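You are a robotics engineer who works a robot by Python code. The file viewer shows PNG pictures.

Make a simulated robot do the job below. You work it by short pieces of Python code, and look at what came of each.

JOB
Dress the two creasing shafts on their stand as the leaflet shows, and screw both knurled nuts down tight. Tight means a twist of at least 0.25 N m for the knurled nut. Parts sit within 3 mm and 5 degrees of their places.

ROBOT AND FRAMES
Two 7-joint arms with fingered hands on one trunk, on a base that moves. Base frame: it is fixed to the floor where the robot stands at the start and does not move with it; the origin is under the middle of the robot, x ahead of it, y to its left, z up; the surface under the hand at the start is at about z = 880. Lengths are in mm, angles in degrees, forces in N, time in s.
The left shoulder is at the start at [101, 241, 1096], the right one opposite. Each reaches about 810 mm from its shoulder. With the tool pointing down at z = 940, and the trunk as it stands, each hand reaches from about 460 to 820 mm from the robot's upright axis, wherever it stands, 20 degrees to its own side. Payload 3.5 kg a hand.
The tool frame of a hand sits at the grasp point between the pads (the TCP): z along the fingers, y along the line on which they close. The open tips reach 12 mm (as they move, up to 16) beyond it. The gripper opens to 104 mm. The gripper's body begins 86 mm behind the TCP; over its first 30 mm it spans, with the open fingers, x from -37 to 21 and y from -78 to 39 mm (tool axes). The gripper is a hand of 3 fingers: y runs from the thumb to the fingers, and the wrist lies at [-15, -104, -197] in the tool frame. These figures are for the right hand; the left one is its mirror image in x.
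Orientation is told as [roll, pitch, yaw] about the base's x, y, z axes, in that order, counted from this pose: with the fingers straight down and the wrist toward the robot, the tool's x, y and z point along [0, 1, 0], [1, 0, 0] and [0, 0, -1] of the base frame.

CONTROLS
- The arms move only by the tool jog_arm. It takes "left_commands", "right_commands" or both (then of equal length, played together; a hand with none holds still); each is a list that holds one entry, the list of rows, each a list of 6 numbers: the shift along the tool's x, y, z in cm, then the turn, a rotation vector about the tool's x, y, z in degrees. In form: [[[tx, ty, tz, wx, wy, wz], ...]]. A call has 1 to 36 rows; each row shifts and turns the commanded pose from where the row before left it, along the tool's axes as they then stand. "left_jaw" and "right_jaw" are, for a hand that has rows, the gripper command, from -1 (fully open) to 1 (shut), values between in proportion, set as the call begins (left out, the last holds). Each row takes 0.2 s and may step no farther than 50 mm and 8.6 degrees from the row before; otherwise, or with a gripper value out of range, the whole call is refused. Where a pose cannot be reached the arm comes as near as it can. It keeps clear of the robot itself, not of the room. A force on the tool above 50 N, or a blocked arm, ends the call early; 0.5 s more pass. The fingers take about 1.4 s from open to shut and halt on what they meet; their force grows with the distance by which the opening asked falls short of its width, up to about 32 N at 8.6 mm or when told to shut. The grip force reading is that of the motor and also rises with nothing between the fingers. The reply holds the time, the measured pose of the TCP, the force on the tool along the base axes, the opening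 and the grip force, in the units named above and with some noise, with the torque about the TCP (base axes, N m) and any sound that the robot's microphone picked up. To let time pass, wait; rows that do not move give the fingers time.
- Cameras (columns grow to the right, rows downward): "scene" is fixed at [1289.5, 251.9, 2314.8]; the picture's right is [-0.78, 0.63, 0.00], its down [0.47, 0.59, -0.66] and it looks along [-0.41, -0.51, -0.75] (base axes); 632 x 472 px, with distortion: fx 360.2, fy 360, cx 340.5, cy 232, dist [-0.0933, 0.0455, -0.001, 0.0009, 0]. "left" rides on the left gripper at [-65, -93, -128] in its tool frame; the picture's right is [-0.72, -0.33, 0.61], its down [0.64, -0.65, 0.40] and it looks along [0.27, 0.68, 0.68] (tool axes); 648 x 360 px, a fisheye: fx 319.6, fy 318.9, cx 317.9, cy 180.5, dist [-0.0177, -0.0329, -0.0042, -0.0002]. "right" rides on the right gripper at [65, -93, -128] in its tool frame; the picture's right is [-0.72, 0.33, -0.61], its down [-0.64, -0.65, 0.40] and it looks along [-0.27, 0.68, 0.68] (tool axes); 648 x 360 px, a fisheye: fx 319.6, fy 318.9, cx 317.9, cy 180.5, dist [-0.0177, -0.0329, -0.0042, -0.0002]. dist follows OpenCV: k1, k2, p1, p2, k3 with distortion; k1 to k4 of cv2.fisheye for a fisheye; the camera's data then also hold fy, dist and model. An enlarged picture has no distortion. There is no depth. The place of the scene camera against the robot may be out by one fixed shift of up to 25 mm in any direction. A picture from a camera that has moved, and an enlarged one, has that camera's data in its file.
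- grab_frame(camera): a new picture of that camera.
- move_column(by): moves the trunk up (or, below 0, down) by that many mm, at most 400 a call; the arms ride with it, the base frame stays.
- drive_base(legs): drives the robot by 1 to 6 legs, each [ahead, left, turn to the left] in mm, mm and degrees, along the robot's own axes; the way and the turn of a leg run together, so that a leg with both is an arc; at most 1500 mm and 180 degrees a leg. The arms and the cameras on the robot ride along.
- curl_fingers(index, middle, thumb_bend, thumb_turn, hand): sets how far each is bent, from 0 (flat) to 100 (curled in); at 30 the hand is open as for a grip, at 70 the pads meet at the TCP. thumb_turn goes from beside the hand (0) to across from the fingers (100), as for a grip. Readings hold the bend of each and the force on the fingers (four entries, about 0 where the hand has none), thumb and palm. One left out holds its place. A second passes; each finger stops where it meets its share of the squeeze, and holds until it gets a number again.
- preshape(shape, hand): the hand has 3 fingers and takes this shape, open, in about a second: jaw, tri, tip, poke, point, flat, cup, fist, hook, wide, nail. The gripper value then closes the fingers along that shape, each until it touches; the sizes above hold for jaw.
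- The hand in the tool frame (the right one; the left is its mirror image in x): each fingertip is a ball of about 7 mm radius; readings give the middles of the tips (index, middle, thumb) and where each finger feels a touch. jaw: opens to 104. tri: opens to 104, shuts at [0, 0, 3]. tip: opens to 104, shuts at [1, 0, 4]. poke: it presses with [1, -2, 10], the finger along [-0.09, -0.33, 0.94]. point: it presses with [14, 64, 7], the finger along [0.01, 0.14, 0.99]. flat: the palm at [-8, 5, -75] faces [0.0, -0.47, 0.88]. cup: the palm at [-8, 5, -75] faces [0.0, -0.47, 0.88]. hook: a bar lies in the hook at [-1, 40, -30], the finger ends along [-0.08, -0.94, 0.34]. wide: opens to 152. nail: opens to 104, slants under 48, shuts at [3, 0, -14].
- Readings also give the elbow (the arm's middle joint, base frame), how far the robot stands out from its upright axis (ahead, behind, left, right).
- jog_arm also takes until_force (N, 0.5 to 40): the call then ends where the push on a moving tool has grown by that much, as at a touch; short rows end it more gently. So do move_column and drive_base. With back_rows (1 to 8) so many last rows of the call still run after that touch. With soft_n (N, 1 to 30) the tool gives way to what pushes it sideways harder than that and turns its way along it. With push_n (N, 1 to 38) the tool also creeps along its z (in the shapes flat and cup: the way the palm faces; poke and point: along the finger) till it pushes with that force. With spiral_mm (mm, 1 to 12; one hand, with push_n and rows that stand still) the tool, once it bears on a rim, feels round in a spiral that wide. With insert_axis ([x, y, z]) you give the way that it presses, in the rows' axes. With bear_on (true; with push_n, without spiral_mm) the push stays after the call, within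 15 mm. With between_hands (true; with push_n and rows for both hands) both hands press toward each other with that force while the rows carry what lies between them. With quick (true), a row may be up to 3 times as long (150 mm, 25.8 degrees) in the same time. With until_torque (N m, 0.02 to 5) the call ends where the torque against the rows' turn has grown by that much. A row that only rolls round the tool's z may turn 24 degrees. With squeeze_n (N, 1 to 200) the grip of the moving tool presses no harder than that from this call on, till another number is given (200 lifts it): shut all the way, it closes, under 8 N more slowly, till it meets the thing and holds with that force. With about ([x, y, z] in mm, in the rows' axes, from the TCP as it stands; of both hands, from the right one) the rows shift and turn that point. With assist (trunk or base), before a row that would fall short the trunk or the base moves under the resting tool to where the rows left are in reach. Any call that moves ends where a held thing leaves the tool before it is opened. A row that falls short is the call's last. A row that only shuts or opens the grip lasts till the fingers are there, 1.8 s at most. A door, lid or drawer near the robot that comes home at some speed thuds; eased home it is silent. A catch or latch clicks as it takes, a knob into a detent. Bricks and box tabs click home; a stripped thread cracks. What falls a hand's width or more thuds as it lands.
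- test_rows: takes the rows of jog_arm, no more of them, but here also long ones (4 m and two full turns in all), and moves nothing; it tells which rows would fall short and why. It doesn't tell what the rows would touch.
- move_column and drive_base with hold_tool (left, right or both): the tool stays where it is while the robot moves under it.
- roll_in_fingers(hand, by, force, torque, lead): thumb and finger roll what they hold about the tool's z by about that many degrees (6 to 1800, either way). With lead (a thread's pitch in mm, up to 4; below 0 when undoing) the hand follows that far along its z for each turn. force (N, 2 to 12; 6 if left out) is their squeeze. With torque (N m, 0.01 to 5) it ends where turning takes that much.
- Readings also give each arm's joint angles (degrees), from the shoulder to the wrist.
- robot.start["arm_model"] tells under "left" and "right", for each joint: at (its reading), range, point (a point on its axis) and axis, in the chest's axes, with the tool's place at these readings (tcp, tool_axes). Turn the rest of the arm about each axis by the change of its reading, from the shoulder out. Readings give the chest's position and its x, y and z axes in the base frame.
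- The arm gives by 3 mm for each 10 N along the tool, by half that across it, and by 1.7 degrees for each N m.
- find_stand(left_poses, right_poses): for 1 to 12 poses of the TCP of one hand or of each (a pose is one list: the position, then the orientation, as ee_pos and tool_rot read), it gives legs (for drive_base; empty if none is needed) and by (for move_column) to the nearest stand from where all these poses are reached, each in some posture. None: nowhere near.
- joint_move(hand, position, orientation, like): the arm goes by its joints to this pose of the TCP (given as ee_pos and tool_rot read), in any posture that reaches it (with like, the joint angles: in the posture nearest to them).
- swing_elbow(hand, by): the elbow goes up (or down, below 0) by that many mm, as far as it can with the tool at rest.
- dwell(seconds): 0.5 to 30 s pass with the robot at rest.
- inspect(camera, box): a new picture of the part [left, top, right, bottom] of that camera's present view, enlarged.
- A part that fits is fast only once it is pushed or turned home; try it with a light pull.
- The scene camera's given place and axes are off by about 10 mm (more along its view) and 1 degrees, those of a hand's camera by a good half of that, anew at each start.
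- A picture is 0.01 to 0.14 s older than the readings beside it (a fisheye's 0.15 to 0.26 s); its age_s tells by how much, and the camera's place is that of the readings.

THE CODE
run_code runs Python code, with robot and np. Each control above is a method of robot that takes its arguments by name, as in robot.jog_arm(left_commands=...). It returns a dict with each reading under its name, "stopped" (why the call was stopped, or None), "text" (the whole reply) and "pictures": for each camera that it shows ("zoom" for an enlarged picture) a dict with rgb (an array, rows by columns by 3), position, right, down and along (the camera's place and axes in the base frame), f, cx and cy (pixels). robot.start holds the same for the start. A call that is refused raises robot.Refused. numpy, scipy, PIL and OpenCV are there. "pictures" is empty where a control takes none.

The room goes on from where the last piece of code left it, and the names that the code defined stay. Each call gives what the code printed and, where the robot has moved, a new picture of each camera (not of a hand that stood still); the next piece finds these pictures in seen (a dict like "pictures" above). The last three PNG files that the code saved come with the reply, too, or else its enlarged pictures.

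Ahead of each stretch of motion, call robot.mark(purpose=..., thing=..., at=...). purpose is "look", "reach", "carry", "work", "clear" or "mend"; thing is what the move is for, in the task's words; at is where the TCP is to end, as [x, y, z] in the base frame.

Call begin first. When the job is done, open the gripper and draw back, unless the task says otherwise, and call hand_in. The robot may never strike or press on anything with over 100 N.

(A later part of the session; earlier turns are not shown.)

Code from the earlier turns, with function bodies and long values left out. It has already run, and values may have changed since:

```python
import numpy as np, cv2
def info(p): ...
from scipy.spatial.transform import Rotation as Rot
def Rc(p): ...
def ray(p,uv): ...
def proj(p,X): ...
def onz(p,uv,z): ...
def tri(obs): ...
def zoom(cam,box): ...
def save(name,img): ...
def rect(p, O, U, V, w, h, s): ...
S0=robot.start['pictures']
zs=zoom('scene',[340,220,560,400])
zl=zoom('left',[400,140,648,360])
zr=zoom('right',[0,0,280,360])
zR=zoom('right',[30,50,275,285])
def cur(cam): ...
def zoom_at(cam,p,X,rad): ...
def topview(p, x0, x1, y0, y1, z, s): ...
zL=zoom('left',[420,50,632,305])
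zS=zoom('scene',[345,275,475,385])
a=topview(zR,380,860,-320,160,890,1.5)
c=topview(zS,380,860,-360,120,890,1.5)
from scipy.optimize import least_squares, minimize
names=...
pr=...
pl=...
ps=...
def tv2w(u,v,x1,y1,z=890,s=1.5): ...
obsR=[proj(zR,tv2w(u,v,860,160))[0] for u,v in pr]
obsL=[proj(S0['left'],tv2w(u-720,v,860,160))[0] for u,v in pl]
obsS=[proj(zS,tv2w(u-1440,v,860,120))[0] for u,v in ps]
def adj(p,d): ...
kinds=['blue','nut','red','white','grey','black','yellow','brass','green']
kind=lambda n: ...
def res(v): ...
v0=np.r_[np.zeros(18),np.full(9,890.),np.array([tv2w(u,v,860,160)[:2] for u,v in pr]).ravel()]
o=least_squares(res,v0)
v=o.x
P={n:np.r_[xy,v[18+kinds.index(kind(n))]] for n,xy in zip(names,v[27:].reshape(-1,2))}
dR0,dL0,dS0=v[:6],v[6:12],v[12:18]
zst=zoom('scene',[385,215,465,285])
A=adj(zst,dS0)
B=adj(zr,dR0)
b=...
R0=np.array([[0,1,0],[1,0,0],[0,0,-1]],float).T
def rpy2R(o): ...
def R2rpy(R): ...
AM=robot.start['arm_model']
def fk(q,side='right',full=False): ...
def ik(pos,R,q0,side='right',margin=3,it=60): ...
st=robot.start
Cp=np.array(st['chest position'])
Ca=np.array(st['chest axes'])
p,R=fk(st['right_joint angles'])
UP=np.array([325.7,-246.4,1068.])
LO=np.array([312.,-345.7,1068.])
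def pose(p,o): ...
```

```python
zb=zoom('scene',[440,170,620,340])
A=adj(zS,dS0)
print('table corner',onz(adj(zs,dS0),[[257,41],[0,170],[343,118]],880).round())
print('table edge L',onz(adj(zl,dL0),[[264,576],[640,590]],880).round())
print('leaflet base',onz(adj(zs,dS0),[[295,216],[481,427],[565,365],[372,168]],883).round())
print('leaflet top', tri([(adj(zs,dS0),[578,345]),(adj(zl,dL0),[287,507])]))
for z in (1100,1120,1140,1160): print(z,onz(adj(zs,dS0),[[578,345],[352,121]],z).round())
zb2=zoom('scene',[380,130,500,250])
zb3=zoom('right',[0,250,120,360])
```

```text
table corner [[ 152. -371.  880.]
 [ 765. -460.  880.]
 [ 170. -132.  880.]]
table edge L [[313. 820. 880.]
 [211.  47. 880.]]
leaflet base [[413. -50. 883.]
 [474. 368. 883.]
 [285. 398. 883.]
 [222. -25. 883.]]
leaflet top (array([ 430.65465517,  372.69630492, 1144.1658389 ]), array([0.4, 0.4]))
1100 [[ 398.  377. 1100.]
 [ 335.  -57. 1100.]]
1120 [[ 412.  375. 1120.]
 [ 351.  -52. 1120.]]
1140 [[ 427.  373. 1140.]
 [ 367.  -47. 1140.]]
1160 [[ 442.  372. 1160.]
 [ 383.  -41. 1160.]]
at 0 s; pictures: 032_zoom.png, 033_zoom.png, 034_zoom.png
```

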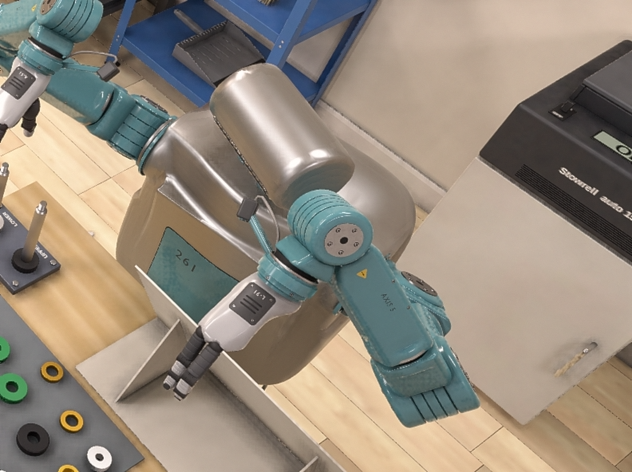

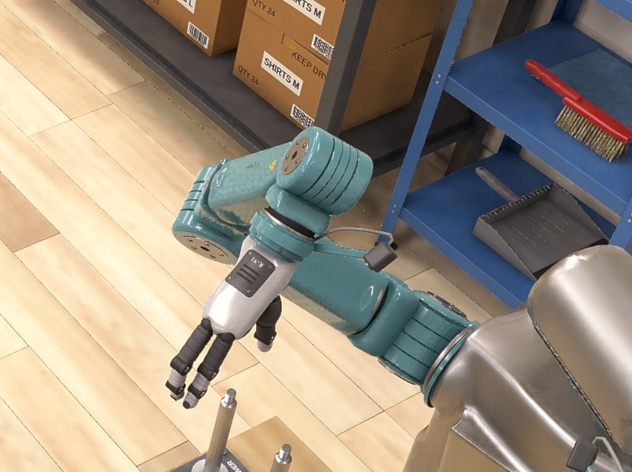

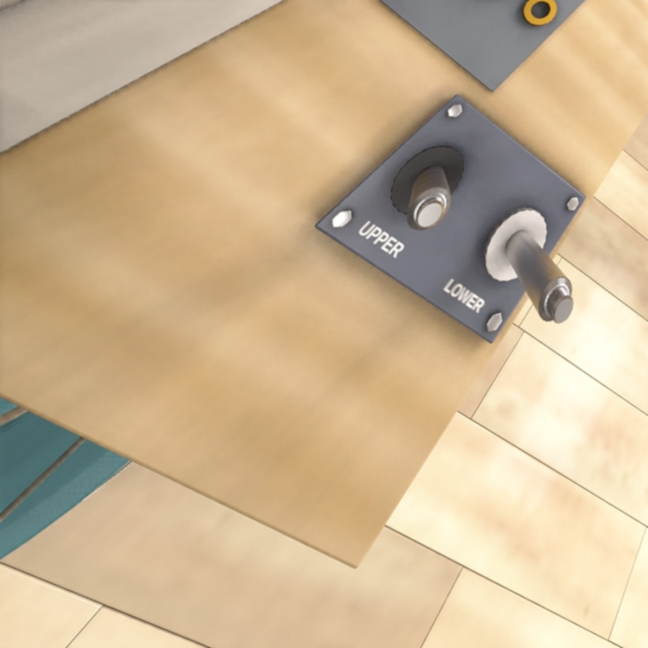

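```python
Ab=adj(zb,dS0)
for z in (700,750,800,850,900,950,1000,1050,1100): print(z,onz(Ab,[[120,268],[268,385],[163,187],[168,212],[147,275],[320,352]],z)[:,:2].round().tolist())
def to_chest(pos,R,base=(0,0,0),Cp=Cp,Ca=Ca):
    Rz=Rot.from_euler('z',base[2],degrees=True).as_matrix()
    p=Rz.T@(np.array(pos,float)-[base[0],base[1],0]); return Ca@(p-Cp),Ca@Rz.T@R
def toolR(yaw,tilt=0,pitch=0):
    # tilt: about the tool's own y
    return rpy2R([0,pitch,yaw])@Rot.from_euler('y',tilt,degrees=True).as_matrix()
seeds=[st['right_joint angles'],[60,30,-40,60,60,-60,30],[90,60,-60,90,80,-90,40],[30,60,0,90,0,-60,0]]
def reach(pos,R,base=(0,0,0),dz=0):
    p,Rr=to_chest(pos,R,base,Cp+[0,0,dz])
    best=None
    for s_ in seeds[:3]:
        q,e=ik(p,Rr,s_,it=30)
        if e<1.5: return q
    return None
import time; t=time.time()
for n in ['nutA','redA','blueA','whiteA','greyA','greyB','redB','blackA','yellowB','nutB','brassD','brassC']:
    print(n,[ (tl,[y for y in range(-60,121,20) if reach(np.r_[P[n][:2],897],toolR(y,tl)) is not None]) for tl in (0,)])
for nm,S in (('UP',UP),('LO',LO)):
  for dz in (25,-70):
    print(nm,dz,[y for y in range(-120,121,20) if reach(S+[0,0,dz],toolR(y,0)) is not None])
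print(time.time()-t)
```

```text
700 [[50.0, -184.0], [47.0, 163.0], [-201.0, -263.0], [-151.0, -213.0], [20.0, -138.0], [-94.0, 186.0]]
750 [[88.0, -170.0], [86.0, 166.0], [-155.0, -247.0], [-106.0, -198.0], [60.0, -125.0], [-51.0, 189.0]]
800 [[126.0, -156.0], [124.0, 170.0], [-109.0, -230.0], [-62.0, -183.0], [99.0, -113.0], [-8.0, 191.0]]
850 [[165.0, -142.0], [163.0, 173.0], [-62.0, -214.0], [-17.0, -168.0], [138.0, -100.0], [35.0, 194.0]]
900 [[203.0, -128.0], [201.0, 177.0], [-16.0, -197.0], [28.0, -153.0], [178.0, -87.0], [78.0, 197.0]]
950 [[242.0, -114.0], [240.0, 180.0], [30.0, -181.0], [72.0, -138.0], [217.0, -75.0], [120.0, 199.0]]
1000 [[280.0, -100.0], [278.0, 184.0], [76.0, -164.0], [117.0, -123.0], [256.0, -62.0], [163.0, 202.0]]
1050 [[319.0, -85.0], [317.0, 187.0], [122.0, -148.0], [161.0, -108.0], [296.0, -49.0], [206.0, 205.0]]
1100 [[357.0, -71.0], [355.0, 190.0], [168.0, -131.0], [206.0, -93.0], [335.0, -37.0], [249.0, 208.0]]
nutA [(0, [])]
redA [(0, [0, 20])]
blueA [(0, [])]
whiteA [(0, [-40, -20, 0, 20])]
greyA [(0, [-60, -40, -20, 0, 20, 40, 60])]
greyB [(0, [-40, -20, 0, 20, 40, 60])]
redB [(0, [-60, -40, -20, 0, 20, 40, 60, 80])]
blackA [(0, [-60, -40, -20, 0, 20, 40, 60, 80])]
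yellowB [(0, [-40, -20, 0, 20, 40, 60, 80, 100])]
nutB [(0, [-40, -20, 0, 20, 40, 60, 80, 100, 120])]
brassD [(0, [-60, -40, -20, 0, 20, 40, 60, 80, 100, 120])]
brassC [(0, [-60, -40, -20, 0, 20, 40, 60, 80, 100, 120])]
UP 25 [40, 60, 80, 100, 120]
UP -70 [80, 100, 120]
LO 25 [0, 20, 40, 60, 80, 100, 120]
LO -70 [40, 60, 80, 100, 120]
2.1033077239990234
at 0 s; pictures: none, as the robot has not moved
```

```python
BL=np.array([285,398,883.]); BR=np.array([222,-25,883.]); TL=np.array([430,373,1144.])
U=(BR-BL)/np.linalg.norm(BR-BL); V=BL-TL; V-=U*(V@U); Hh=np.linalg.norm(V); V/=Hh
z1=zoom('left',[250,200,600,360]); z2=zoom('left',[540,290,648,360]); z3=zoom('left',[300,330,648,360])
O=TL-U*10-V*10
save('b1.png',rect(adj(z1,dL0),O,U,V,450,330,3))
save('b2.png',rect(adj(z2,dL0),O,U,V,450,330,3))
```

```text
at 0 s; pictures: b1.png, b2.png
```

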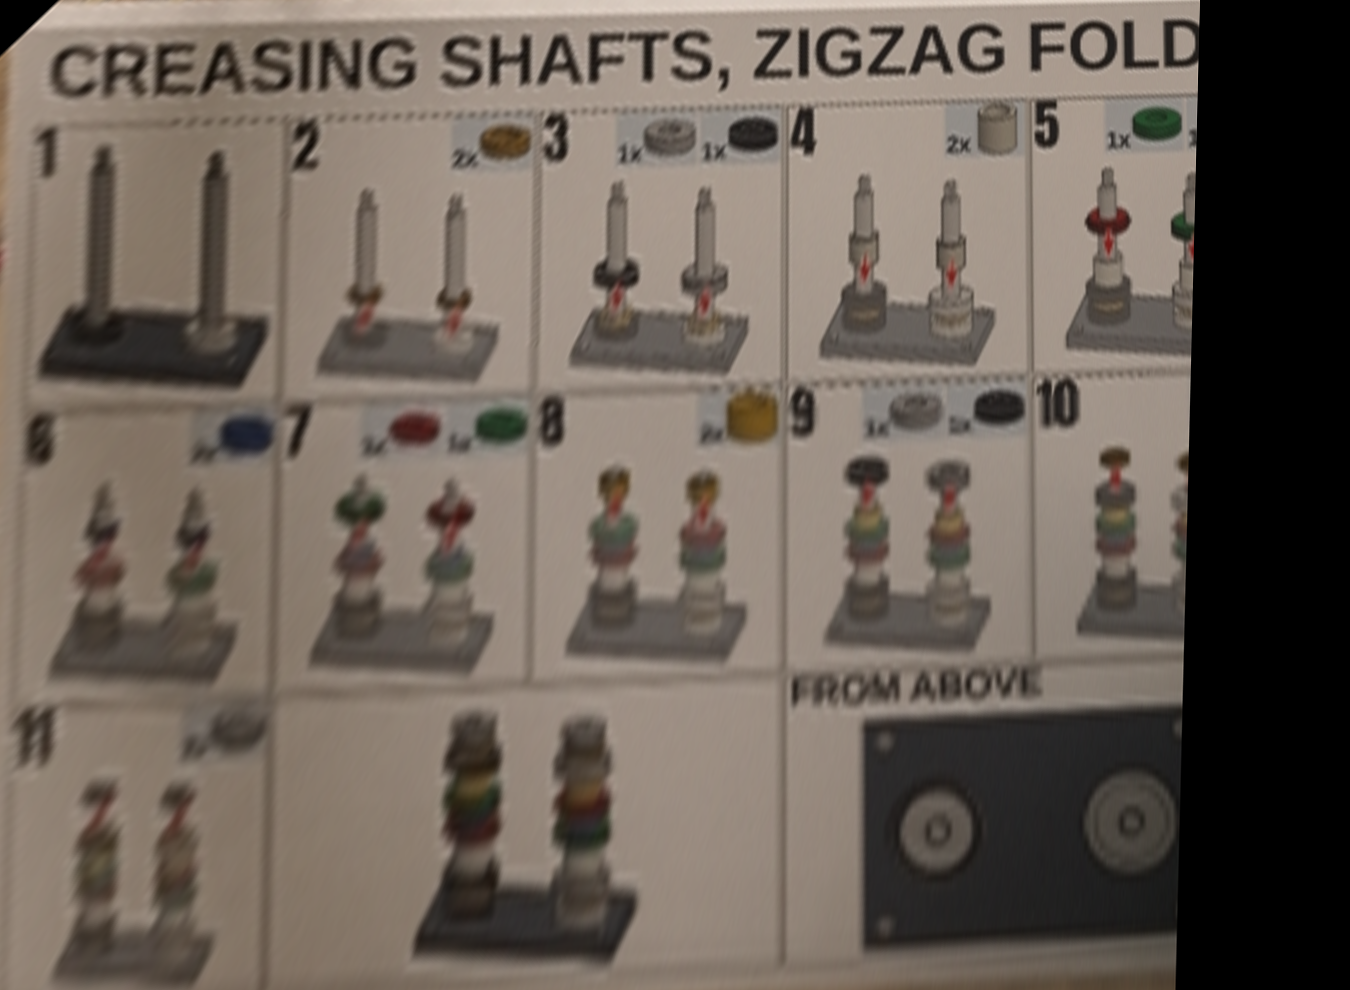

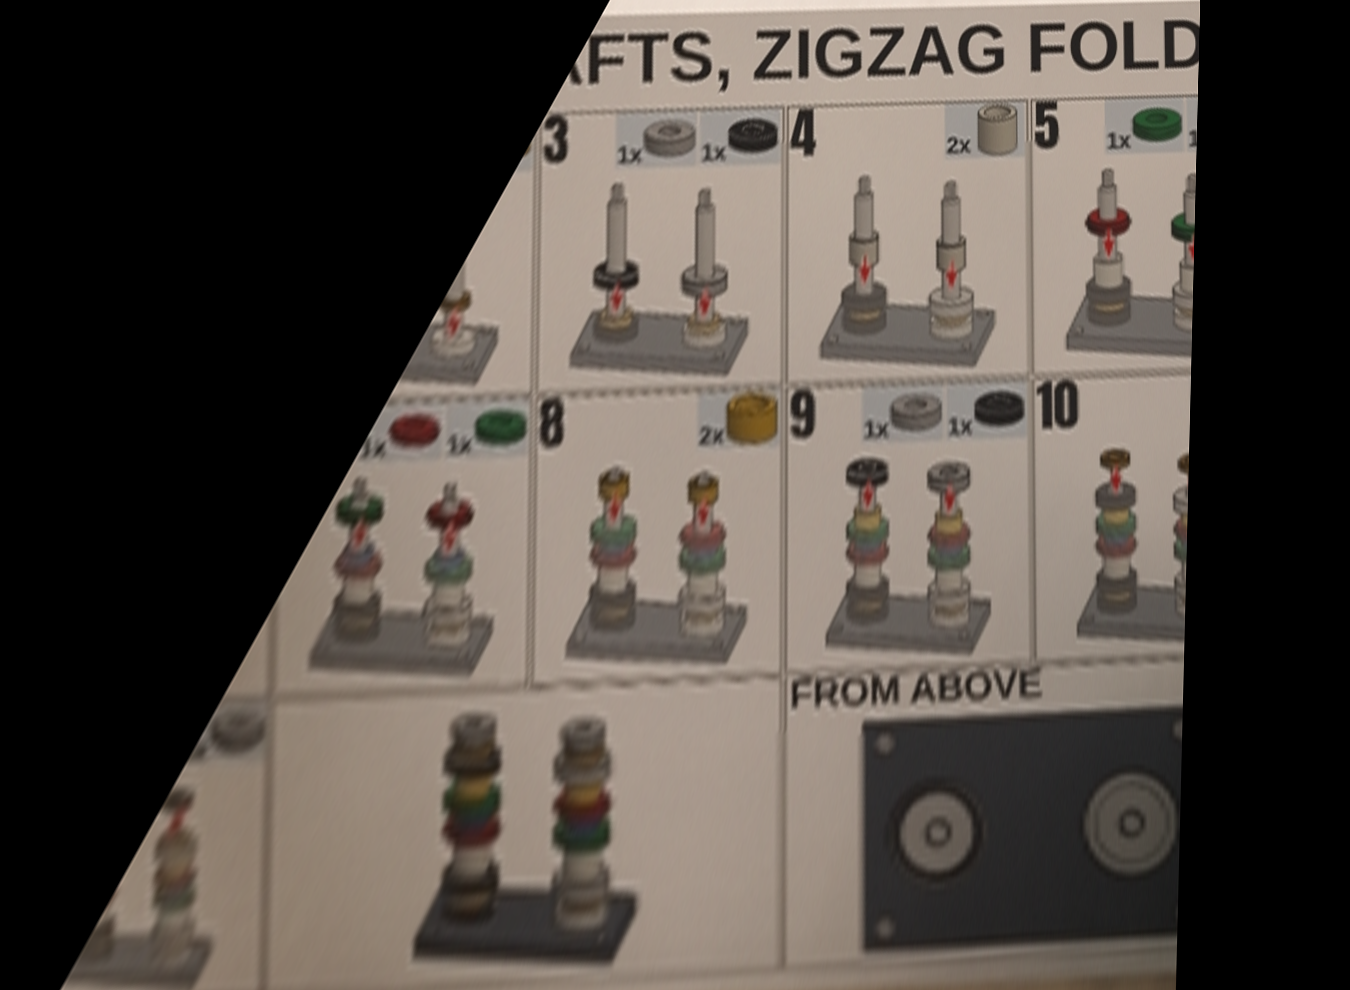

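```python
m=AM['right']; AX=np.array(m['axis']); AX/=np.linalg.norm(AX,axis=1)[:,None]; PT=np.array(m['point']); Q0=np.array(m['at']); LIM=np.array(m['range'])
TA=np.array(m['tool_axes']).T; u_,_,vt=np.linalg.svd(TA); TA=u_@vt
Sh=PT[1]; Wt=TA.T@(PT[5]-np.array(m['tcp']))
def rv(a,t): return Rot.from_rotvec(np.outer(np.atleast_1d(t),a))
q4s=np.linspace(2,144,285); W4=rv(AX[3],np.radians(q4s-Q0[3])).apply(PT[5]-PT[3])+PT[3]; d4=np.linalg.norm(W4-Sh,axis=1)
print(Wt,d4.max(),q4s[d4.argmax()],d4.min())
def dec3(Rs,a,b,c,ref,sign):
    # Rs = R(a,t1) R(b,t2) R(c,t3); b is normal to a and c
    v=Rs.apply(c); al=np.arctan2(np.cross(c,a)@b,c@a)
    ang=np.arccos(np.clip(v@a,-1,1)); t2=al+sign*ang
    c2=rv(b,t2).apply(c); c2p=c2-np.outer(c2@a,a); vp=v-np.outer(v@a,a)
    t1=np.arctan2(np.cross(c2p,vp)@a,(c2p*vp).sum(1))
    R3=(rv(a,t1)*rv(b,t2)).inv()*Rs; t3=R3.as_rotvec()@c
    q=np.degrees(np.c_[t1,t2,t3])+ref
    return q
def wrap(q,lim): 
    mid=lim.mean(1); return (q-mid+180)%360-180+mid
def ikall(p,R,n=36):
    W=p+R@Wt; d=np.linalg.norm(W-Sh); i0=d4.argmax()
    if d>d4.max() or d<d4.min(): return None
    q4=np.interp(-d,-d4[i0:],q4s[i0:]); R4=rv(AX[3],np.radians(q4-Q0[3]))[0]
    w=R4.apply(PT[5]-PT[3])+PT[3]-Sh; e=(W-Sh)/d; w/=np.linalg.norm(w)
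    ax=np.cross(w,e); Rr=Rot.from_rotvec(ax/np.linalg.norm(ax)*np.arccos(np.clip(w@e,-1,1)))
    Rs=rv(e,np.linspace(-np.pi,np.pi,n,endpoint=False))*Rr
    E=Rs.apply(PT[3]-Sh)+Sh
    Rw=(Rs*R4).inv()*Rot.from_matrix(R@TA.T)
    out=[]
    for s1 in (1,-1):
        qa=wrap(dec3(Rs,AX[0],AX[1],AX[2],Q0[:3],s1),LIM[:3])
        for s2 in (1,-1):
            qb=wrap(dec3(Rw,AX[4],AX[5],AX[6],Q0[4:],s2),LIM[4:])
            q=np.c_[qa,np.full(n,q4),qb]
            mg=np.minimum(q-LIM[:,0],LIM[:,1]-q).min(1)
            out.append(np.c_[q,mg,E,np.full(n,s1),np.full(n,s2)])
    out=np.vstack(out); return out[out[:,7]>0],W
p,R=fk(Q0); o,W=ikall(p+[20,0,-50],R); print(o[:,:].round(0))
```

```text
[ -15.09478046 -104.39118102 -197.20491609] 582.8617008671654 11.5 234.9137904028477
[[  15.  142.   29.  104.  -52.   66. -145.    5.  -18. -416.  244.    1.
     1.]
 [   9.  136.   40.  104.  -60.   73. -140.   11.    6. -438.  229.    1.
     1.]
 [   1.  130.   52.  104.  -66.   80. -136.   17.   34. -456.  213.    1.
     1.]
 [ -10.  126.   67.  104.  -73.   88. -133.   21.   64. -467.  196.    1.
     1.]
 [ -22.  125.   84.  104.  -78.   96. -131.   19.   96. -473.  179.    1.
     1.]
 [ -36.  125.  101.  104.  -84.  104. -130.   11.  129. -472.  162.    1.
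     1.]
 [ -48.  127.  118.  104.  -90.  112. -130.    3.  162. -465.  147.    1.
     1.]
 [  15.  142.   29.  104.  128.  -66.   35.    5.  -18. -416.  244.    1.
    -1.]
 [   9.  136.   40.  104.  120.  -73.   40.   11.    6. -438.  229.    1.
    -1.]
 [   1.  130.   52.  104.  114.  -80.   44.   17.   34. -456.  213.    1.
    -1.]
 [ -10.  126.   67.  104.  107.  -88.   47.   21.   64. -467.  196.    1.
    -1.]
 [ -22.  125.   84.  104.  102.  -96.   49.   19.   96. -473.  179.    1.
    -1.]
 [ -36.  125.  101.  104.   96. -104.   50.   11.  129. -472.  162.    1.
    -1.]
 [ -48.  127.  118.  104.   90. -112.   50.    3.  162. -465.  147.    1.
    -1.]
 [ 158.   55.  -96.  104.  -78.   96. -131.   12.   96. -473.  179.   -1.
     1.]
 [ 144.   55.  -79.  104.  -84.  104. -130.   11.  129. -472.  162.   -1.
     1.]
 [ 132.   53.  -62.  104.  -90.  112. -130.    3.  162. -465.  147.   -1.
     1.]
 [ 158.   55.  -96.  104.  102.  -96.   49.   12.   96. -473.  179.   -1.
    -1.]
 [ 144.   55.  -79.  104.   96. -104.   50.   11.  129. -472.  162.   -1.
    -1.]
 [ 132.   53.  -62.  104.   90. -112.   50.    3.  162. -465.  147.   -1.
    -1.]]
at 0 s; pictures: none, as the robot has not moved
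```

```python
TR=np.array([368,-47,1144.])
a,b=np.meshgrid(np.linspace(0,1,30),np.linspace(0,1,20)); a=a.ravel()[:,None]; b=b.ravel()[:,None]
LEAF=(TL*(1-a)+TR*a)*(1-b)+(BL*(1-a)+BR*a)*b
for yy in (0.13,0.87):
    top=(TR*(1-yy)+TL*yy)*.75+(BR*(1-yy)+BL*yy)*.25; foot=np.array([413,-50,883])*(1-yy)+np.array([474,368,883])*yy
    LEAF=np.vstack([LEAF,np.linspace(top,foot,15)])
SHF=np.vstack([np.linspace(S-[0,0,170],S,18) for S in (UP,LO)])
def segd(A,B,X):
    d=B-A; t=np.clip(((X-A)@d)/(d@d),0,1); return np.linalg.norm(X-A-t[:,None]*d,axis=1).min()
def chest_world(base,cp,ca):
    Rz=Rot.from_euler('z',base[2],degrees=True).as_matrix(); return Rz@cp+[base[0],base[1],0], Rz@ca.T
def handclear(pos,R,X):
    W=pos+R@Wt; c=pos+R@[65,-93,-128]
    return min(segd(pos+R@[-8,-25,-95],W,X)-42,np.linalg.norm(X-c,axis=1).min()-28,segd(pos+R@[0,-35,0],pos+R@[0,-55,-70],X)-14,segd(pos+R@[0,35,0],pos+R@[0,35,-70],X)-22)
def evalpose(pos,R,cw,own=False):
    C,Rw=cw; r=ikall(Rw.T@(pos-C),Rw.T@R)
    if r is None: return None
    o,W=r; o=o[(o[:,11]==-1)&(o[:,12]==-1)]
    if len(o)==0: return None
    Ww=Rw@W+C; Sw=Rw@Sh+C; res=[]
    for row in o:
        E=Rw@row[8:11]+C
        cl=min(segd(Sw,E,LEAF)-52,segd(E,Ww,LEAF)-48,segd(Sw,E,SHF)-62,segd(E,Ww,SHF)-58)
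        res.append((row[7],cl,E[2]))
    return np.array(res),o
RAD=dict(blue=16,nut=19,red=26,white=16,grey=25,black=25,yellow=16,brass=18,green=26)
def score(base,cp,ca,verbose=False,ns=names):
    cw=chest_world(base,cp,ca); out={}
    for n in list(ns)+['UPhi','UPlo','LOhi','LOlo']:
        pos=np.r_[P[n][:2],897] if n in P else {'UPhi':UP+[0,0,35],'UPlo':UP-[0,0,75],'LOhi':LO+[0,0,35],'LOlo':LO-[0,0,75]}[n]
        best=(-99,)
        for y in range(-30,121,15):
            R=toolR(y); hc=handclear(pos,R,LEAF)
            if hc<10: continue
            e=evalpose(pos,R,cw)
            if e is None: continue
            rr=e[0]; i=rr[:,0].argmax(); sc=min(rr[i,0]*3,rr[i,1],hc)
            if sc>best[0]: best=(round(sc),y,round(rr[i,0]),round(rr[i,1]),round(hc))
        out[n]=best
    return out
key=['nutA','blueA','whiteA','greyB','nutB','yellowB','brassB','brassD','brassC']
t=time.time()
for dz in (0,100,200):
  for base in [(0,0,0),(0,0,15),(0,60,15),(0,-60,15),(0,0,30),(0,75,30),(50,0,15),(50,60,0),(50,60,15)]:
    o=score(base,Cp+[0,0,dz],Ca,ns=key); print(dz,base,{k:v[:2] for k,v in o.items()})
print(time.time()-t)
```

```text
0 (0, 0, 0) {'nutA': (-99,), 'blueA': (-99,), 'whiteA': (-5, -30), 'greyB': (12, -30), 'nutB': (-18, 75), 'yellowB': (10, -30), 'brassB': (15, 60), 'brassD': (39, 75), 'brassC': (41, 90), 'UPhi': (68, 90), 'UPlo': (56, 120), 'LOhi': (55, 45), 'LOlo': (55, 90)}
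0 (0, 0, 15) {'nutA': (24, -30), 'blueA': (24, -15), 'whiteA': (-8, -30), 'greyB': (17, -30), 'nutB': (14, 15), 'yellowB': (39, -30), 'brassB': (24, 60), 'brassD': (17, 60), 'brassC': (37, 45), 'UPhi': (44, 90), 'UPlo': (28, 120), 'LOhi': (30, 15), 'LOlo': (55, 120)}
0 (0, 60, 15) {'nutA': (46, -30), 'blueA': (46, -15), 'whiteA': (-13, -15), 'greyB': (42, -30), 'nutB': (28, 45), 'yellowB': (46, -30), 'brassB': (17, 60), 'brassD': (-5, 90), 'brassC': (56, 45), 'UPhi': (35, 60), 'UPlo': (45, 120), 'LOhi': (39, 0), 'LOlo': (45, 120)}
0 (0, -60, 15) {'nutA': (-25, 30), 'blueA': (-1, 0), 'whiteA': (-18, -30), 'greyB': (-3, -30), 'nutB': (7, 15), 'yellowB': (11, -30), 'brassB': (25, 60), 'brassD': (24, 60), 'brassC': (43, 75), 'UPhi': (44, 105), 'UPlo': (15, 120), 'LOhi': (34, 60), 'LOlo': (34, 120)}
0 (0, 0, 30) {'nutA': (24, -30), 'blueA': (41, -30), 'whiteA': (-21, -15), 'greyB': (28, -30), 'nutB': (26, 30), 'yellowB': (52, -30), 'brassB': (0, 15), 'brassD': (20, 90), 'brassC': (24, 45), 'UPhi': (20, 60), 'UPlo': (19, 105), 'LOhi': (35, 0), 'LOlo': (54, 105)}
0 (0, 75, 30) {'nutA': (38, 60), 'blueA': (38, 30), 'whiteA': (5, 60), 'greyB': (39, -30), 'nutB': (18, 120), 'yellowB': (45, 0), 'brassB': (9, 60), 'brassD': (12, 75), 'brassC': (20, 15), 'UPhi': (30, 15), 'UPlo': (35, 105), 'LOhi': (47, -30), 'LOlo': (44, 105)}
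0 (50, 0, 15) {'nutA': (1, -30), 'blueA': (15, -30), 'whiteA': (-15, -30), 'greyB': (13, -30), 'nutB': (22, 30), 'yellowB': (26, -30), 'brassB': (10, 60), 'brassD': (7, 120), 'brassC': (25, 60), 'UPhi': (21, 75), 'UPlo': (3, 120), 'LOhi': (26, 15), 'LOlo': (36, 105)}
0 (50, 60, 0) {'nutA': (40, -30), 'blueA': (38, -15), 'whiteA': (-8, -30), 'greyB': (25, -30), 'nutB': (20, 45), 'yellowB': (43, -30), 'brassB': (30, 75), 'brassD': (34, 75), 'brassC': (27, 90), 'UPhi': (41, 60), 'UPlo': (35, 120), 'LOhi': (35, 15), 'LOlo': (47, 60)}
0 (50, 60, 15) {'nutA': (35, -30), 'blueA': (44, -30), 'whiteA': (-20, -30), 'greyB': (31, -30), 'nutB': (33, 45), 'yellowB': (53, -15), 'brassB': (9, 60), 'brassD': (-4, 120), 'brassC': (27, 45), 'UPhi': (21, 45), 'UPlo': (23, 105), 'LOhi': (31, 0), 'LOlo': (49, 120)}
100 (0, 0, 0) {'nutA': (-99,), 'blueA': (-99,), 'whiteA': (43, -30), 'greyB': (35, -15), 'nutB': (28, 120), 'yellowB': (39, 105), 'brassB': (30, 60), 'brassD': (39, 75), 'brassC': (60, 105), 'UPhi': (58, 120), 'UPlo': (45, 120), 'LOhi': (52, 90), 'LOlo': (67, 120)}
100 (0, 0, 15) {'nutA': (59, 45), 'blueA': (60, 45), 'whiteA': (47, -30), 'greyB': (75, -30), 'nutB': (39, 45), 'yellowB': (55, 0), 'brassB': (58, 75), 'brassD': (39, 75), 'brassC': (64, 105), 'UPhi': (31, 120), 'UPlo': (18, 120), 'LOhi': (51, 120), 'LOlo': (51, 120)}
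100 (0, 60, 15) {'nutA': (69, 45), 'blueA': (66, 15), 'whiteA': (40, 30), 'greyB': (76, -30), 'nutB': (40, 90), 'yellowB': (59, 15), 'brassB': (61, 90), 'brassD': (37, 75), 'brassC': (60, 120), 'UPhi': (43, 120), 'UPlo': (40, 120), 'LOhi': (41, 120), 'LOlo': (84, 120)}
100 (0, -60, 15) {'nutA': (51, 0), 'blueA': (53, 15), 'whiteA': (48, -30), 'greyB': (47, -30), 'nutB': (39, 45), 'yellowB': (54, 0), 'brassB': (58, 75), 'brassD': (40, 60), 'brassC': (76, 90), 'UPhi': (18, 120), 'UPlo': (3, 120), 'LOhi': (32, 105), 'LOlo': (24, 120)}
100 (0, 0, 30) {'nutA': (73, -30), 'blueA': (67, -15), 'whiteA': (57, -30), 'greyB': (88, -30), 'nutB': (62, 105), 'yellowB': (77, 30), 'brassB': (58, 90), 'brassD': (32, 90), 'brassC': (19, 30), 'UPhi': (25, 120), 'UPlo': (11, 120), 'LOhi': (50, 105), 'LOlo': (58, 105)}
100 (0, 75, 30) {'nutA': (58, 15), 'blueA': (49, 30), 'whiteA': (41, -30), 'greyB': (69, 30), 'nutB': (67, 120), 'yellowB': (67, 45), 'brassB': (54, 120), 'brassD': (8, 60), 'brassC': (22, 15), 'UPhi': (48, 120), 'UPlo': (48, 105), 'LOhi': (40, 120), 'LOlo': (76, 120)}
100 (50, 0, 15) {'nutA': (65, -30), 'blueA': (62, -30), 'whiteA': (62, -30), 'greyB': (70, -30), 'nutB': (59, 90), 'yellowB': (67, 30), 'brassB': (61, 90), 'brassD': (32, 90), 'brassC': (63, 105), 'UPhi': (5, 120), 'UPlo': (-99,), 'LOhi': (42, 120), 'LOlo': (29, 120)}
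100 (50, 60, 0) {'nutA': (59, -15), 'blueA': (62, 45), 'whiteA': (39, 45), 'greyB': (60, -30), 'nutB': (39, 45), 'yellowB': (52, 0), 'brassB': (59, 90), 'brassD': (39, 75), 'brassC': (60, 120), 'UPhi': (44, 120), 'UPlo': (31, 120), 'LOhi': (48, 60), 'LOlo': (66, 105)}
100 (50, 60, 15) {'nutA': (69, 75), 'blueA': (67, 75), 'whiteA': (49, -30), 'greyB': (83, -15), 'nutB': (60, 90), 'yellowB': (72, 30), 'brassB': (63, 90), 'brassD': (31, 90), 'brassC': (45, 105), 'UPhi': (29, 120), 'UPlo': (15, 120), 'LOhi': (45, 105), 'LOlo': (64, 105)}
200 (0, 0, 0) {'nutA': (-99,), 'blueA': (-99,), 'whiteA': (62, -15), 'greyB': (70, 30), 'nutB': (63, 105), 'yellowB': (60, 75), 'brassB': (63, 105), 'brassD': (39, 75), 'brassC': (85, 120), 'UPhi': (45, 120), 'UPlo': (58, 120), 'LOhi': (67, 120), 'LOlo': (79, 120)}
200 (0, 0, 15) {'nutA': (-99,), 'blueA': (48, 15), 'whiteA': (107, 30), 'greyB': (98, 75), 'nutB': (84, 105), 'yellowB': (98, 120), 'brassB': (71, 90), 'brassD': (48, 60), 'brassC': (93, 120), 'UPhi': (18, 120), 'UPlo': (31, 120), 'LOhi': (51, 120), 'LOlo': (63, 120)}
200 (0, 60, 15) {'nutA': (82, 15), 'blueA': (72, 30), 'whiteA': (103, 15), 'greyB': (94, -15), 'nutB': (82, 120), 'yellowB': (88, 120), 'brassB': (71, 90), 'brassD': (39, 75), 'brassC': (87, 120), 'UPhi': (40, 120), 'UPlo': (52, 120), 'LOhi': (82, 120), 'LOlo': (94, 120)}
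200 (0, -60, 15) {'nutA': (-99,), 'blueA': (-99,), 'whiteA': (103, 30), 'greyB': (102, 75), 'nutB': (84, 105), 'yellowB': (88, 105), 'brassB': (71, 90), 'brassD': (48, 60), 'brassC': (114, 105), 'UPhi': (3, 120), 'UPlo': (17, 120), 'LOhi': (24, 120), 'LOlo': (37, 120)}
200 (0, 0, 30) {'nutA': (121, 45), 'blueA': (109, 45), 'whiteA': (121, 15), 'greyB': (122, -15), 'nutB': (97, 120), 'yellowB': (112, 90), 'brassB': (71, 90), 'brassD': (39, 75), 'brassC': (97, 120), 'UPhi': (11, 120), 'UPlo': (24, 120), 'LOhi': (58, 105), 'LOlo': (70, 105)}
200 (0, 75, 30) {'nutA': (91, 30), 'blueA': (76, 45), 'whiteA': (125, 0), 'greyB': (119, 30), 'nutB': (100, 120), 'yellowB': (113, 90), 'brassB': (71, 90), 'brassD': (32, 90), 'brassC': (65, 120), 'UPhi': (49, 120), 'UPlo': (61, 120), 'LOhi': (75, 120), 'LOlo': (102, 120)}
200 (50, 0, 15) {'nutA': (123, 45), 'blueA': (116, 15), 'whiteA': (117, -30), 'greyB': (113, -15), 'nutB': (89, 120), 'yellowB': (101, 105), 'brassB': (71, 90), 'brassD': (39, 75), 'brassC': (118, 105), 'UPhi': (-99,), 'UPlo': (5, 120), 'LOhi': (29, 120), 'LOlo': (42, 120)}
200 (50, 60, 0) {'nutA': (-99,), 'blueA': (37, 15), 'whiteA': (98, 15), 'greyB': (89, 60), 'nutB': (68, 120), 'yellowB': (82, 105), 'brassB': (66, 90), 'brassD': (39, 75), 'brassC': (86, 120), 'UPhi': (31, 120), 'UPlo': (44, 120), 'LOhi': (66, 105), 'LOlo': (77, 105)}
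200 (50, 60, 15) {'nutA': (114, 45), 'blueA': (104, 30), 'whiteA': (107, 15), 'greyB': (116, -15), 'nutB': (108, 120), 'yellowB': (102, 120), 'brassB': (71, 90), 'brassD': (39, 75), 'brassC': (104, 120), 'UPhi': (15, 120), 'UPlo': (28, 120), 'LOhi': (64, 105), 'LOlo': (76, 105)}
11.425376415252686
at 0 s; pictures: none, as the robot has not moved
```

```python
robot.mark(purpose='reach',thing='brass washer (raise the trunk so that the arm clears the shafts and the leaflet)',at=[456,-270,1428])
r=robot.move_column(by=170); print(r['text']); last=r
z1=zoom('left',[250,200,600,360]); z2=zoom('left',[540,290,648,360]); 
save('b1.png',rect(adj(z1,dL0),O,U,V,450,330,3))
save('b2.png',rect(adj(z2,dL0),O,U,V,450,330,3))
```

```text
time_s: 2.6
left_ee_pos: [530.8, 134.5, 1438.2]
left_tool_rot: [-0.1, -0.3, -0.1]
left_ft_force: [-0.3, -0.3, -0.6]
left_wrist_torque: [0.03, -0.01, 0.01]
left_width: 103.9
left_finger_force: 0.0
left_shape: jaw
left_bend: [30.0, 30.0, 30.0, 97.0]
left_finger forces: [0.0, 0.0, 0.1, 0.0, 0.0, 0.0]
left_fingertips: [[-5.9, 58.2, 2.9], [10.4, 59.4, 4.2], [0.9, -58.5, 2.7]]
left_joint angles: [121.1, 12.0, -49.6, 58.9, 58.7, -115.1, 35.8]
left_elbow: [307.8, 280.7, 1418.0]
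right_ee_pos: [456.2, -268.6, 1425.9]
right_tool_rot: [0.0, -0.1, -0.1]
right_ft_force: [0.9, 0.4, 0.7]
right_wrist_torque: [0.02, 0.0, -0.03]
right_width: 103.6
right_finger_force: 0.0
right_shape: jaw
right_bend: [30.0, 30.0, 30.0, 97.0]
right_finger forces: [0.0, 0.0, 0.0, 0.0, 0.1, 0.0]
right_fingertips: [[5.6, 57.7, 3.2], [-10.8, 59.3, 4.6], [0.5, -58.5, 2.1]]
right_joint angles: [125.8, 41.8, -60.3, 84.1, 82.3, -115.0, 39.4]
right_elbow: [250.4, -424.1, 1404.4]
trunk travel left (down, up): [-364.0, 390.0]
robot x, y, heading: [0.5, -2.0, 0.0]
stands out: [606.0, 240.0, 359.0, 499.0]
chest position: [29.6, -0.1, 1269.0]
chest axes: [[0.9966, 0.0, -0.0828], [0.0, 1.0, 0.0], [0.0828, 0.0, 0.9966]]
at 3 s; pictures: scene, right, left, b1.png, b2.png
```

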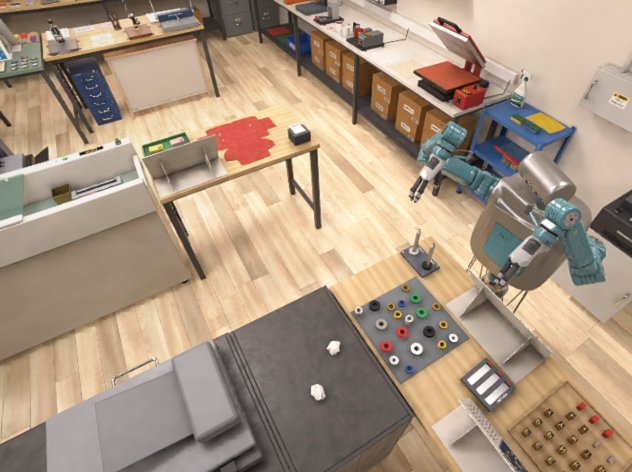

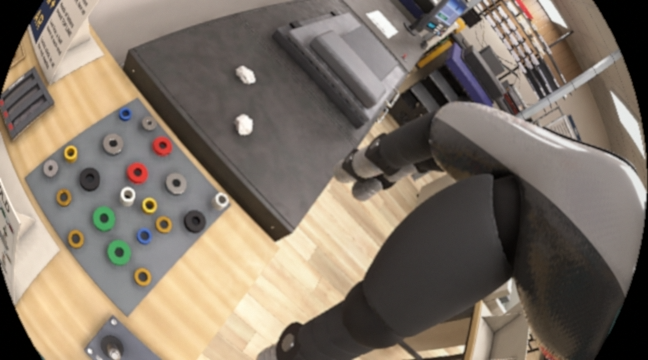

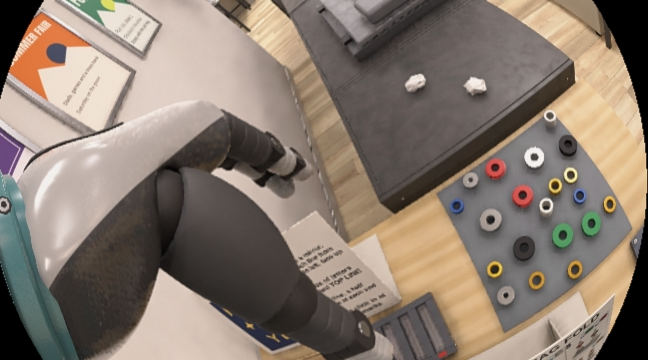

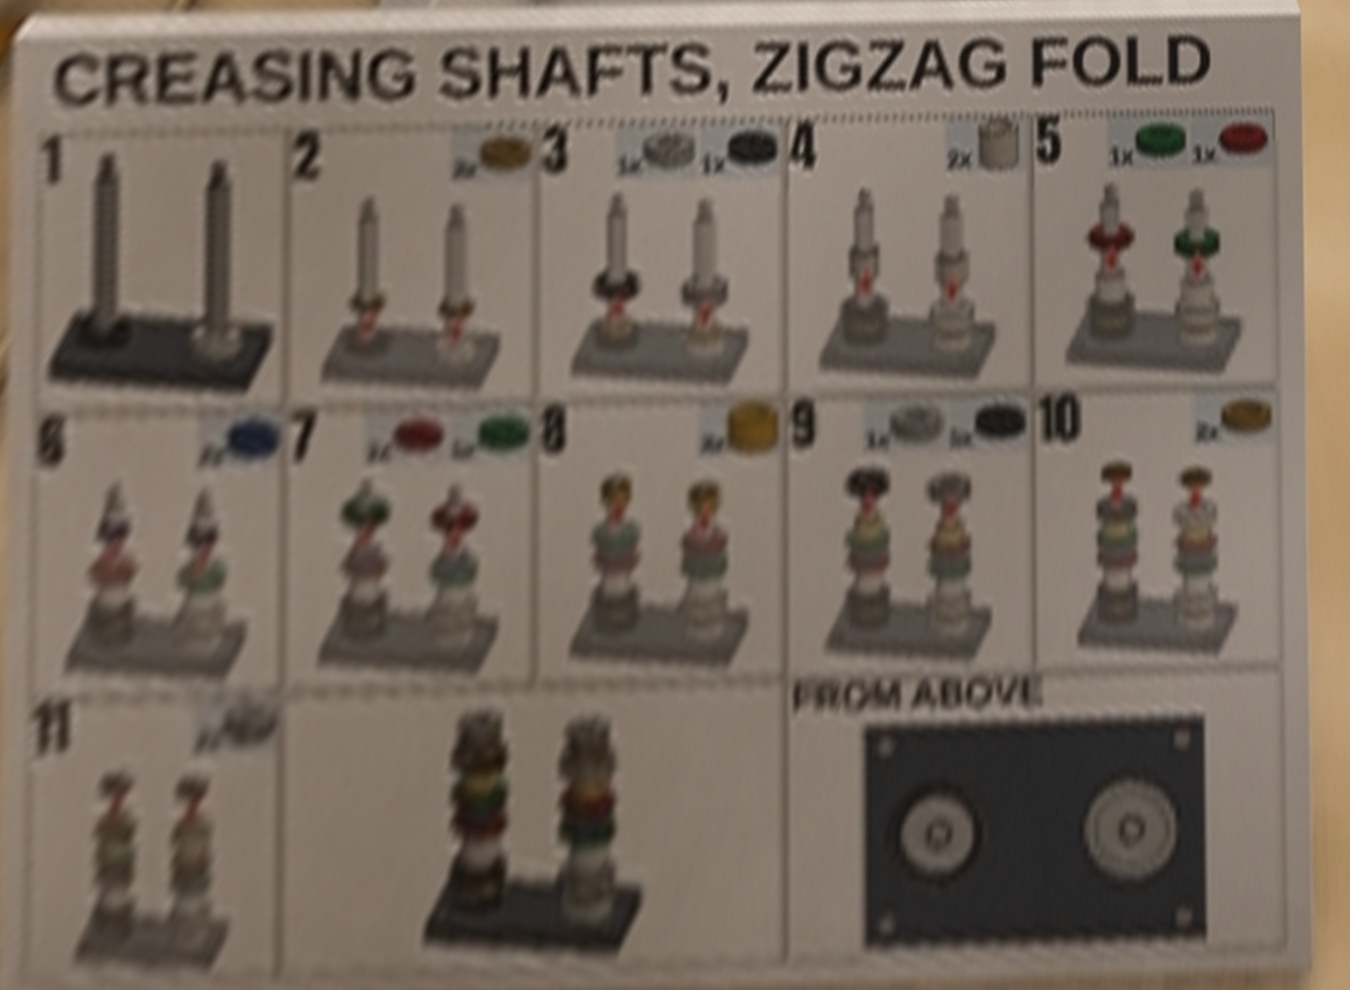

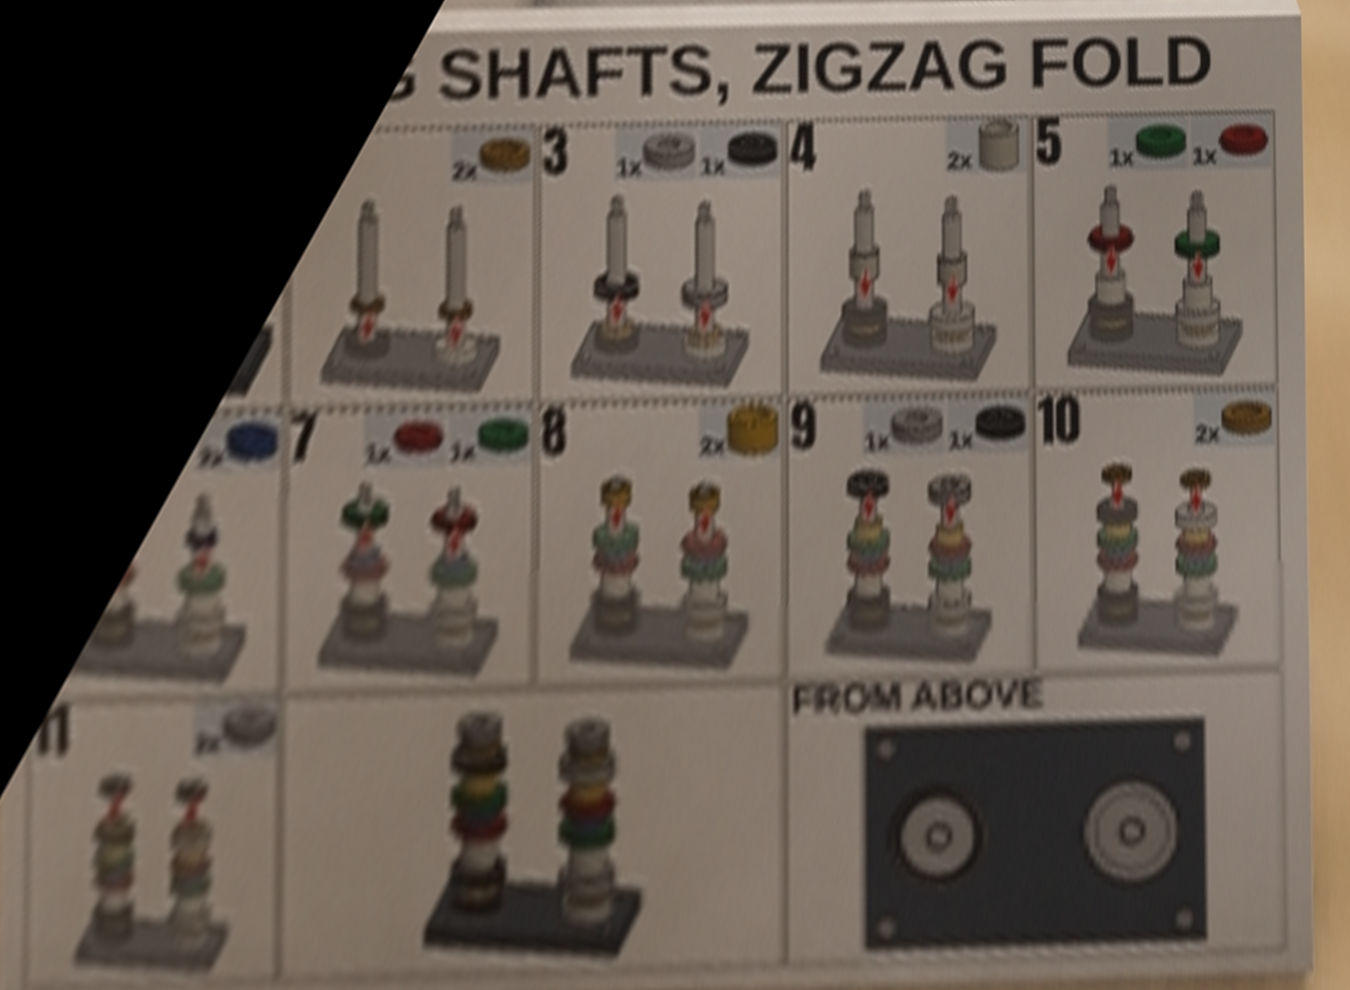

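```python
Cp=np.array(last['chest position']); Ca=np.array(last['chest axes']); Cp[1]=0
for base in [(50,60,15),(60,100,15),(50,60,25),(50,100,25),(30,100,30),(60,120,30),(80,100,20),(80,140,20),(40,80,35)]:
    o=score(base,Cp,Ca,ns=key); print(base,{k:v[:3] for k,v in o.items()})
zb=zoom('scene',[440,170,600,340])
zb3=zoom('right',[0,200,160,360])
S1={k:cur(k) for k in('left','right')}
zR1=zoom('right',[25,95,235,320]); 
```

```text
(50, 60, 15) {'nutA': (89, 15, 39), 'blueA': (73, 30, 39), 'whiteA': (90, 15, 52), 'greyB': (99, -15, 45), 'nutB': (71, 105, 57), 'yellowB': (86, 120, 47), 'brassB': (71, 90, 40), 'brassD': (39, 60, 17), 'brassC': (76, 120, 42), 'UPhi': (36, 120, 12), 'UPlo': (41, 120, 14), 'LOhi': (71, 120, 24), 'LOlo': (82, 120, 27)}
(60, 100, 15) {'nutA': (79, 30, 42), 'blueA': (69, 30, 51), 'whiteA': (83, 15, 50), 'greyB': (99, -15, 44), 'nutB': (73, 120, 54), 'yellowB': (84, 120, 47), 'brassB': (71, 90, 36), 'brassD': (39, 75, 21), 'brassC': (83, 120, 40), 'UPhi': (48, 120, 16), 'UPlo': (53, 120, 18), 'LOhi': (66, 120, 22), 'LOlo': (98, 120, 33)}
(50, 60, 25) {'nutA': (101, 45, 46), 'blueA': (88, 45, 54), 'whiteA': (98, 0, 70), 'greyB': (108, -15, 41), 'nutB': (88, 105, 45), 'yellowB': (95, 75, 46), 'brassB': (71, 90, 31), 'brassD': (39, 75, 16), 'brassC': (88, 120, 43), 'UPhi': (27, 120, 9), 'UPlo': (33, 120, 11), 'LOhi': (73, 120, 24), 'LOlo': (81, 105, 27)}
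(50, 100, 25) {'nutA': (85, 30, 57), 'blueA': (69, 45, 58), 'whiteA': (96, 15, 57), 'greyB': (104, 30, 49), 'nutB': (97, 120, 50), 'yellowB': (88, 75, 44), 'brassB': (71, 90, 30), 'brassD': (32, 90, 23), 'brassC': (69, 120, 34), 'UPhi': (47, 120, 16), 'UPlo': (52, 120, 17), 'LOhi': (70, 120, 23), 'LOlo': (101, 120, 34)}
(30, 100, 30) {'nutA': (75, 30, 56), 'blueA': (66, 45, 57), 'whiteA': (101, -15, 66), 'greyB': (105, 15, 47), 'nutB': (88, 120, 50), 'yellowB': (100, 90, 51), 'brassB': (71, 90, 31), 'brassD': (27, 105, 29), 'brassC': (33, 120, 27), 'UPhi': (55, 120, 18), 'UPlo': (61, 120, 20), 'LOhi': (67, 105, 22), 'LOlo': (94, 120, 31)}
(60, 120, 30) {'nutA': (69, 15, 69), 'blueA': (64, 30, 66), 'whiteA': (99, 0, 65), 'greyB': (100, 45, 46), 'nutB': (88, 105, 35), 'yellowB': (95, 75, 36), 'brassB': (71, 90, 25), 'brassD': (26, 120, 28), 'brassC': (29, 120, 24), 'UPhi': (55, 105, 18), 'UPlo': (60, 105, 20), 'LOhi': (65, 120, 22), 'LOlo': (94, 120, 31)}
(80, 100, 20) {'nutA': (92, 30, 62), 'blueA': (79, 30, 64), 'whiteA': (92, 15, 64), 'greyB': (107, 0, 44), 'nutB': (104, 120, 47), 'yellowB': (99, 90, 48), 'brassB': (71, 90, 27), 'brassD': (39, 75, 14), 'brassC': (83, 120, 42), 'UPhi': (35, 120, 12), 'UPlo': (41, 120, 14), 'LOhi': (71, 120, 24), 'LOlo': (95, 105, 32)}
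(80, 140, 20) {'nutA': (69, 30, 63), 'blueA': (59, 30, 69), 'whiteA': (91, -15, 69), 'greyB': (103, 30, 45), 'nutB': (88, 105, 38), 'yellowB': (95, 75, 40), 'brassB': (71, 90, 28), 'brassD': (32, 90, 22), 'brassC': (67, 120, 35), 'UPhi': (57, 120, 19), 'UPlo': (62, 120, 21), 'LOhi': (67, 120, 22), 'LOlo': (97, 120, 32)}
(40, 80, 35) {'nutA': (85, 30, 67), 'blueA': (74, 30, 69), 'whiteA': (118, 0, 60), 'greyB': (111, 45, 48), 'nutB': (96, 120, 43), 'yellowB': (102, 90, 45), 'brassB': (71, 90, 25), 'brassD': (26, 120, 28), 'brassC': (27, 120, 21), 'UPhi': (42, 120, 14), 'UPlo': (48, 120, 16), 'LOhi': (68, 105, 23), 'LOlo': (99, 120, 33)}
at 3 s; pictures: 042_zoom.png, 043_zoom.png, 046_zoom.png
```

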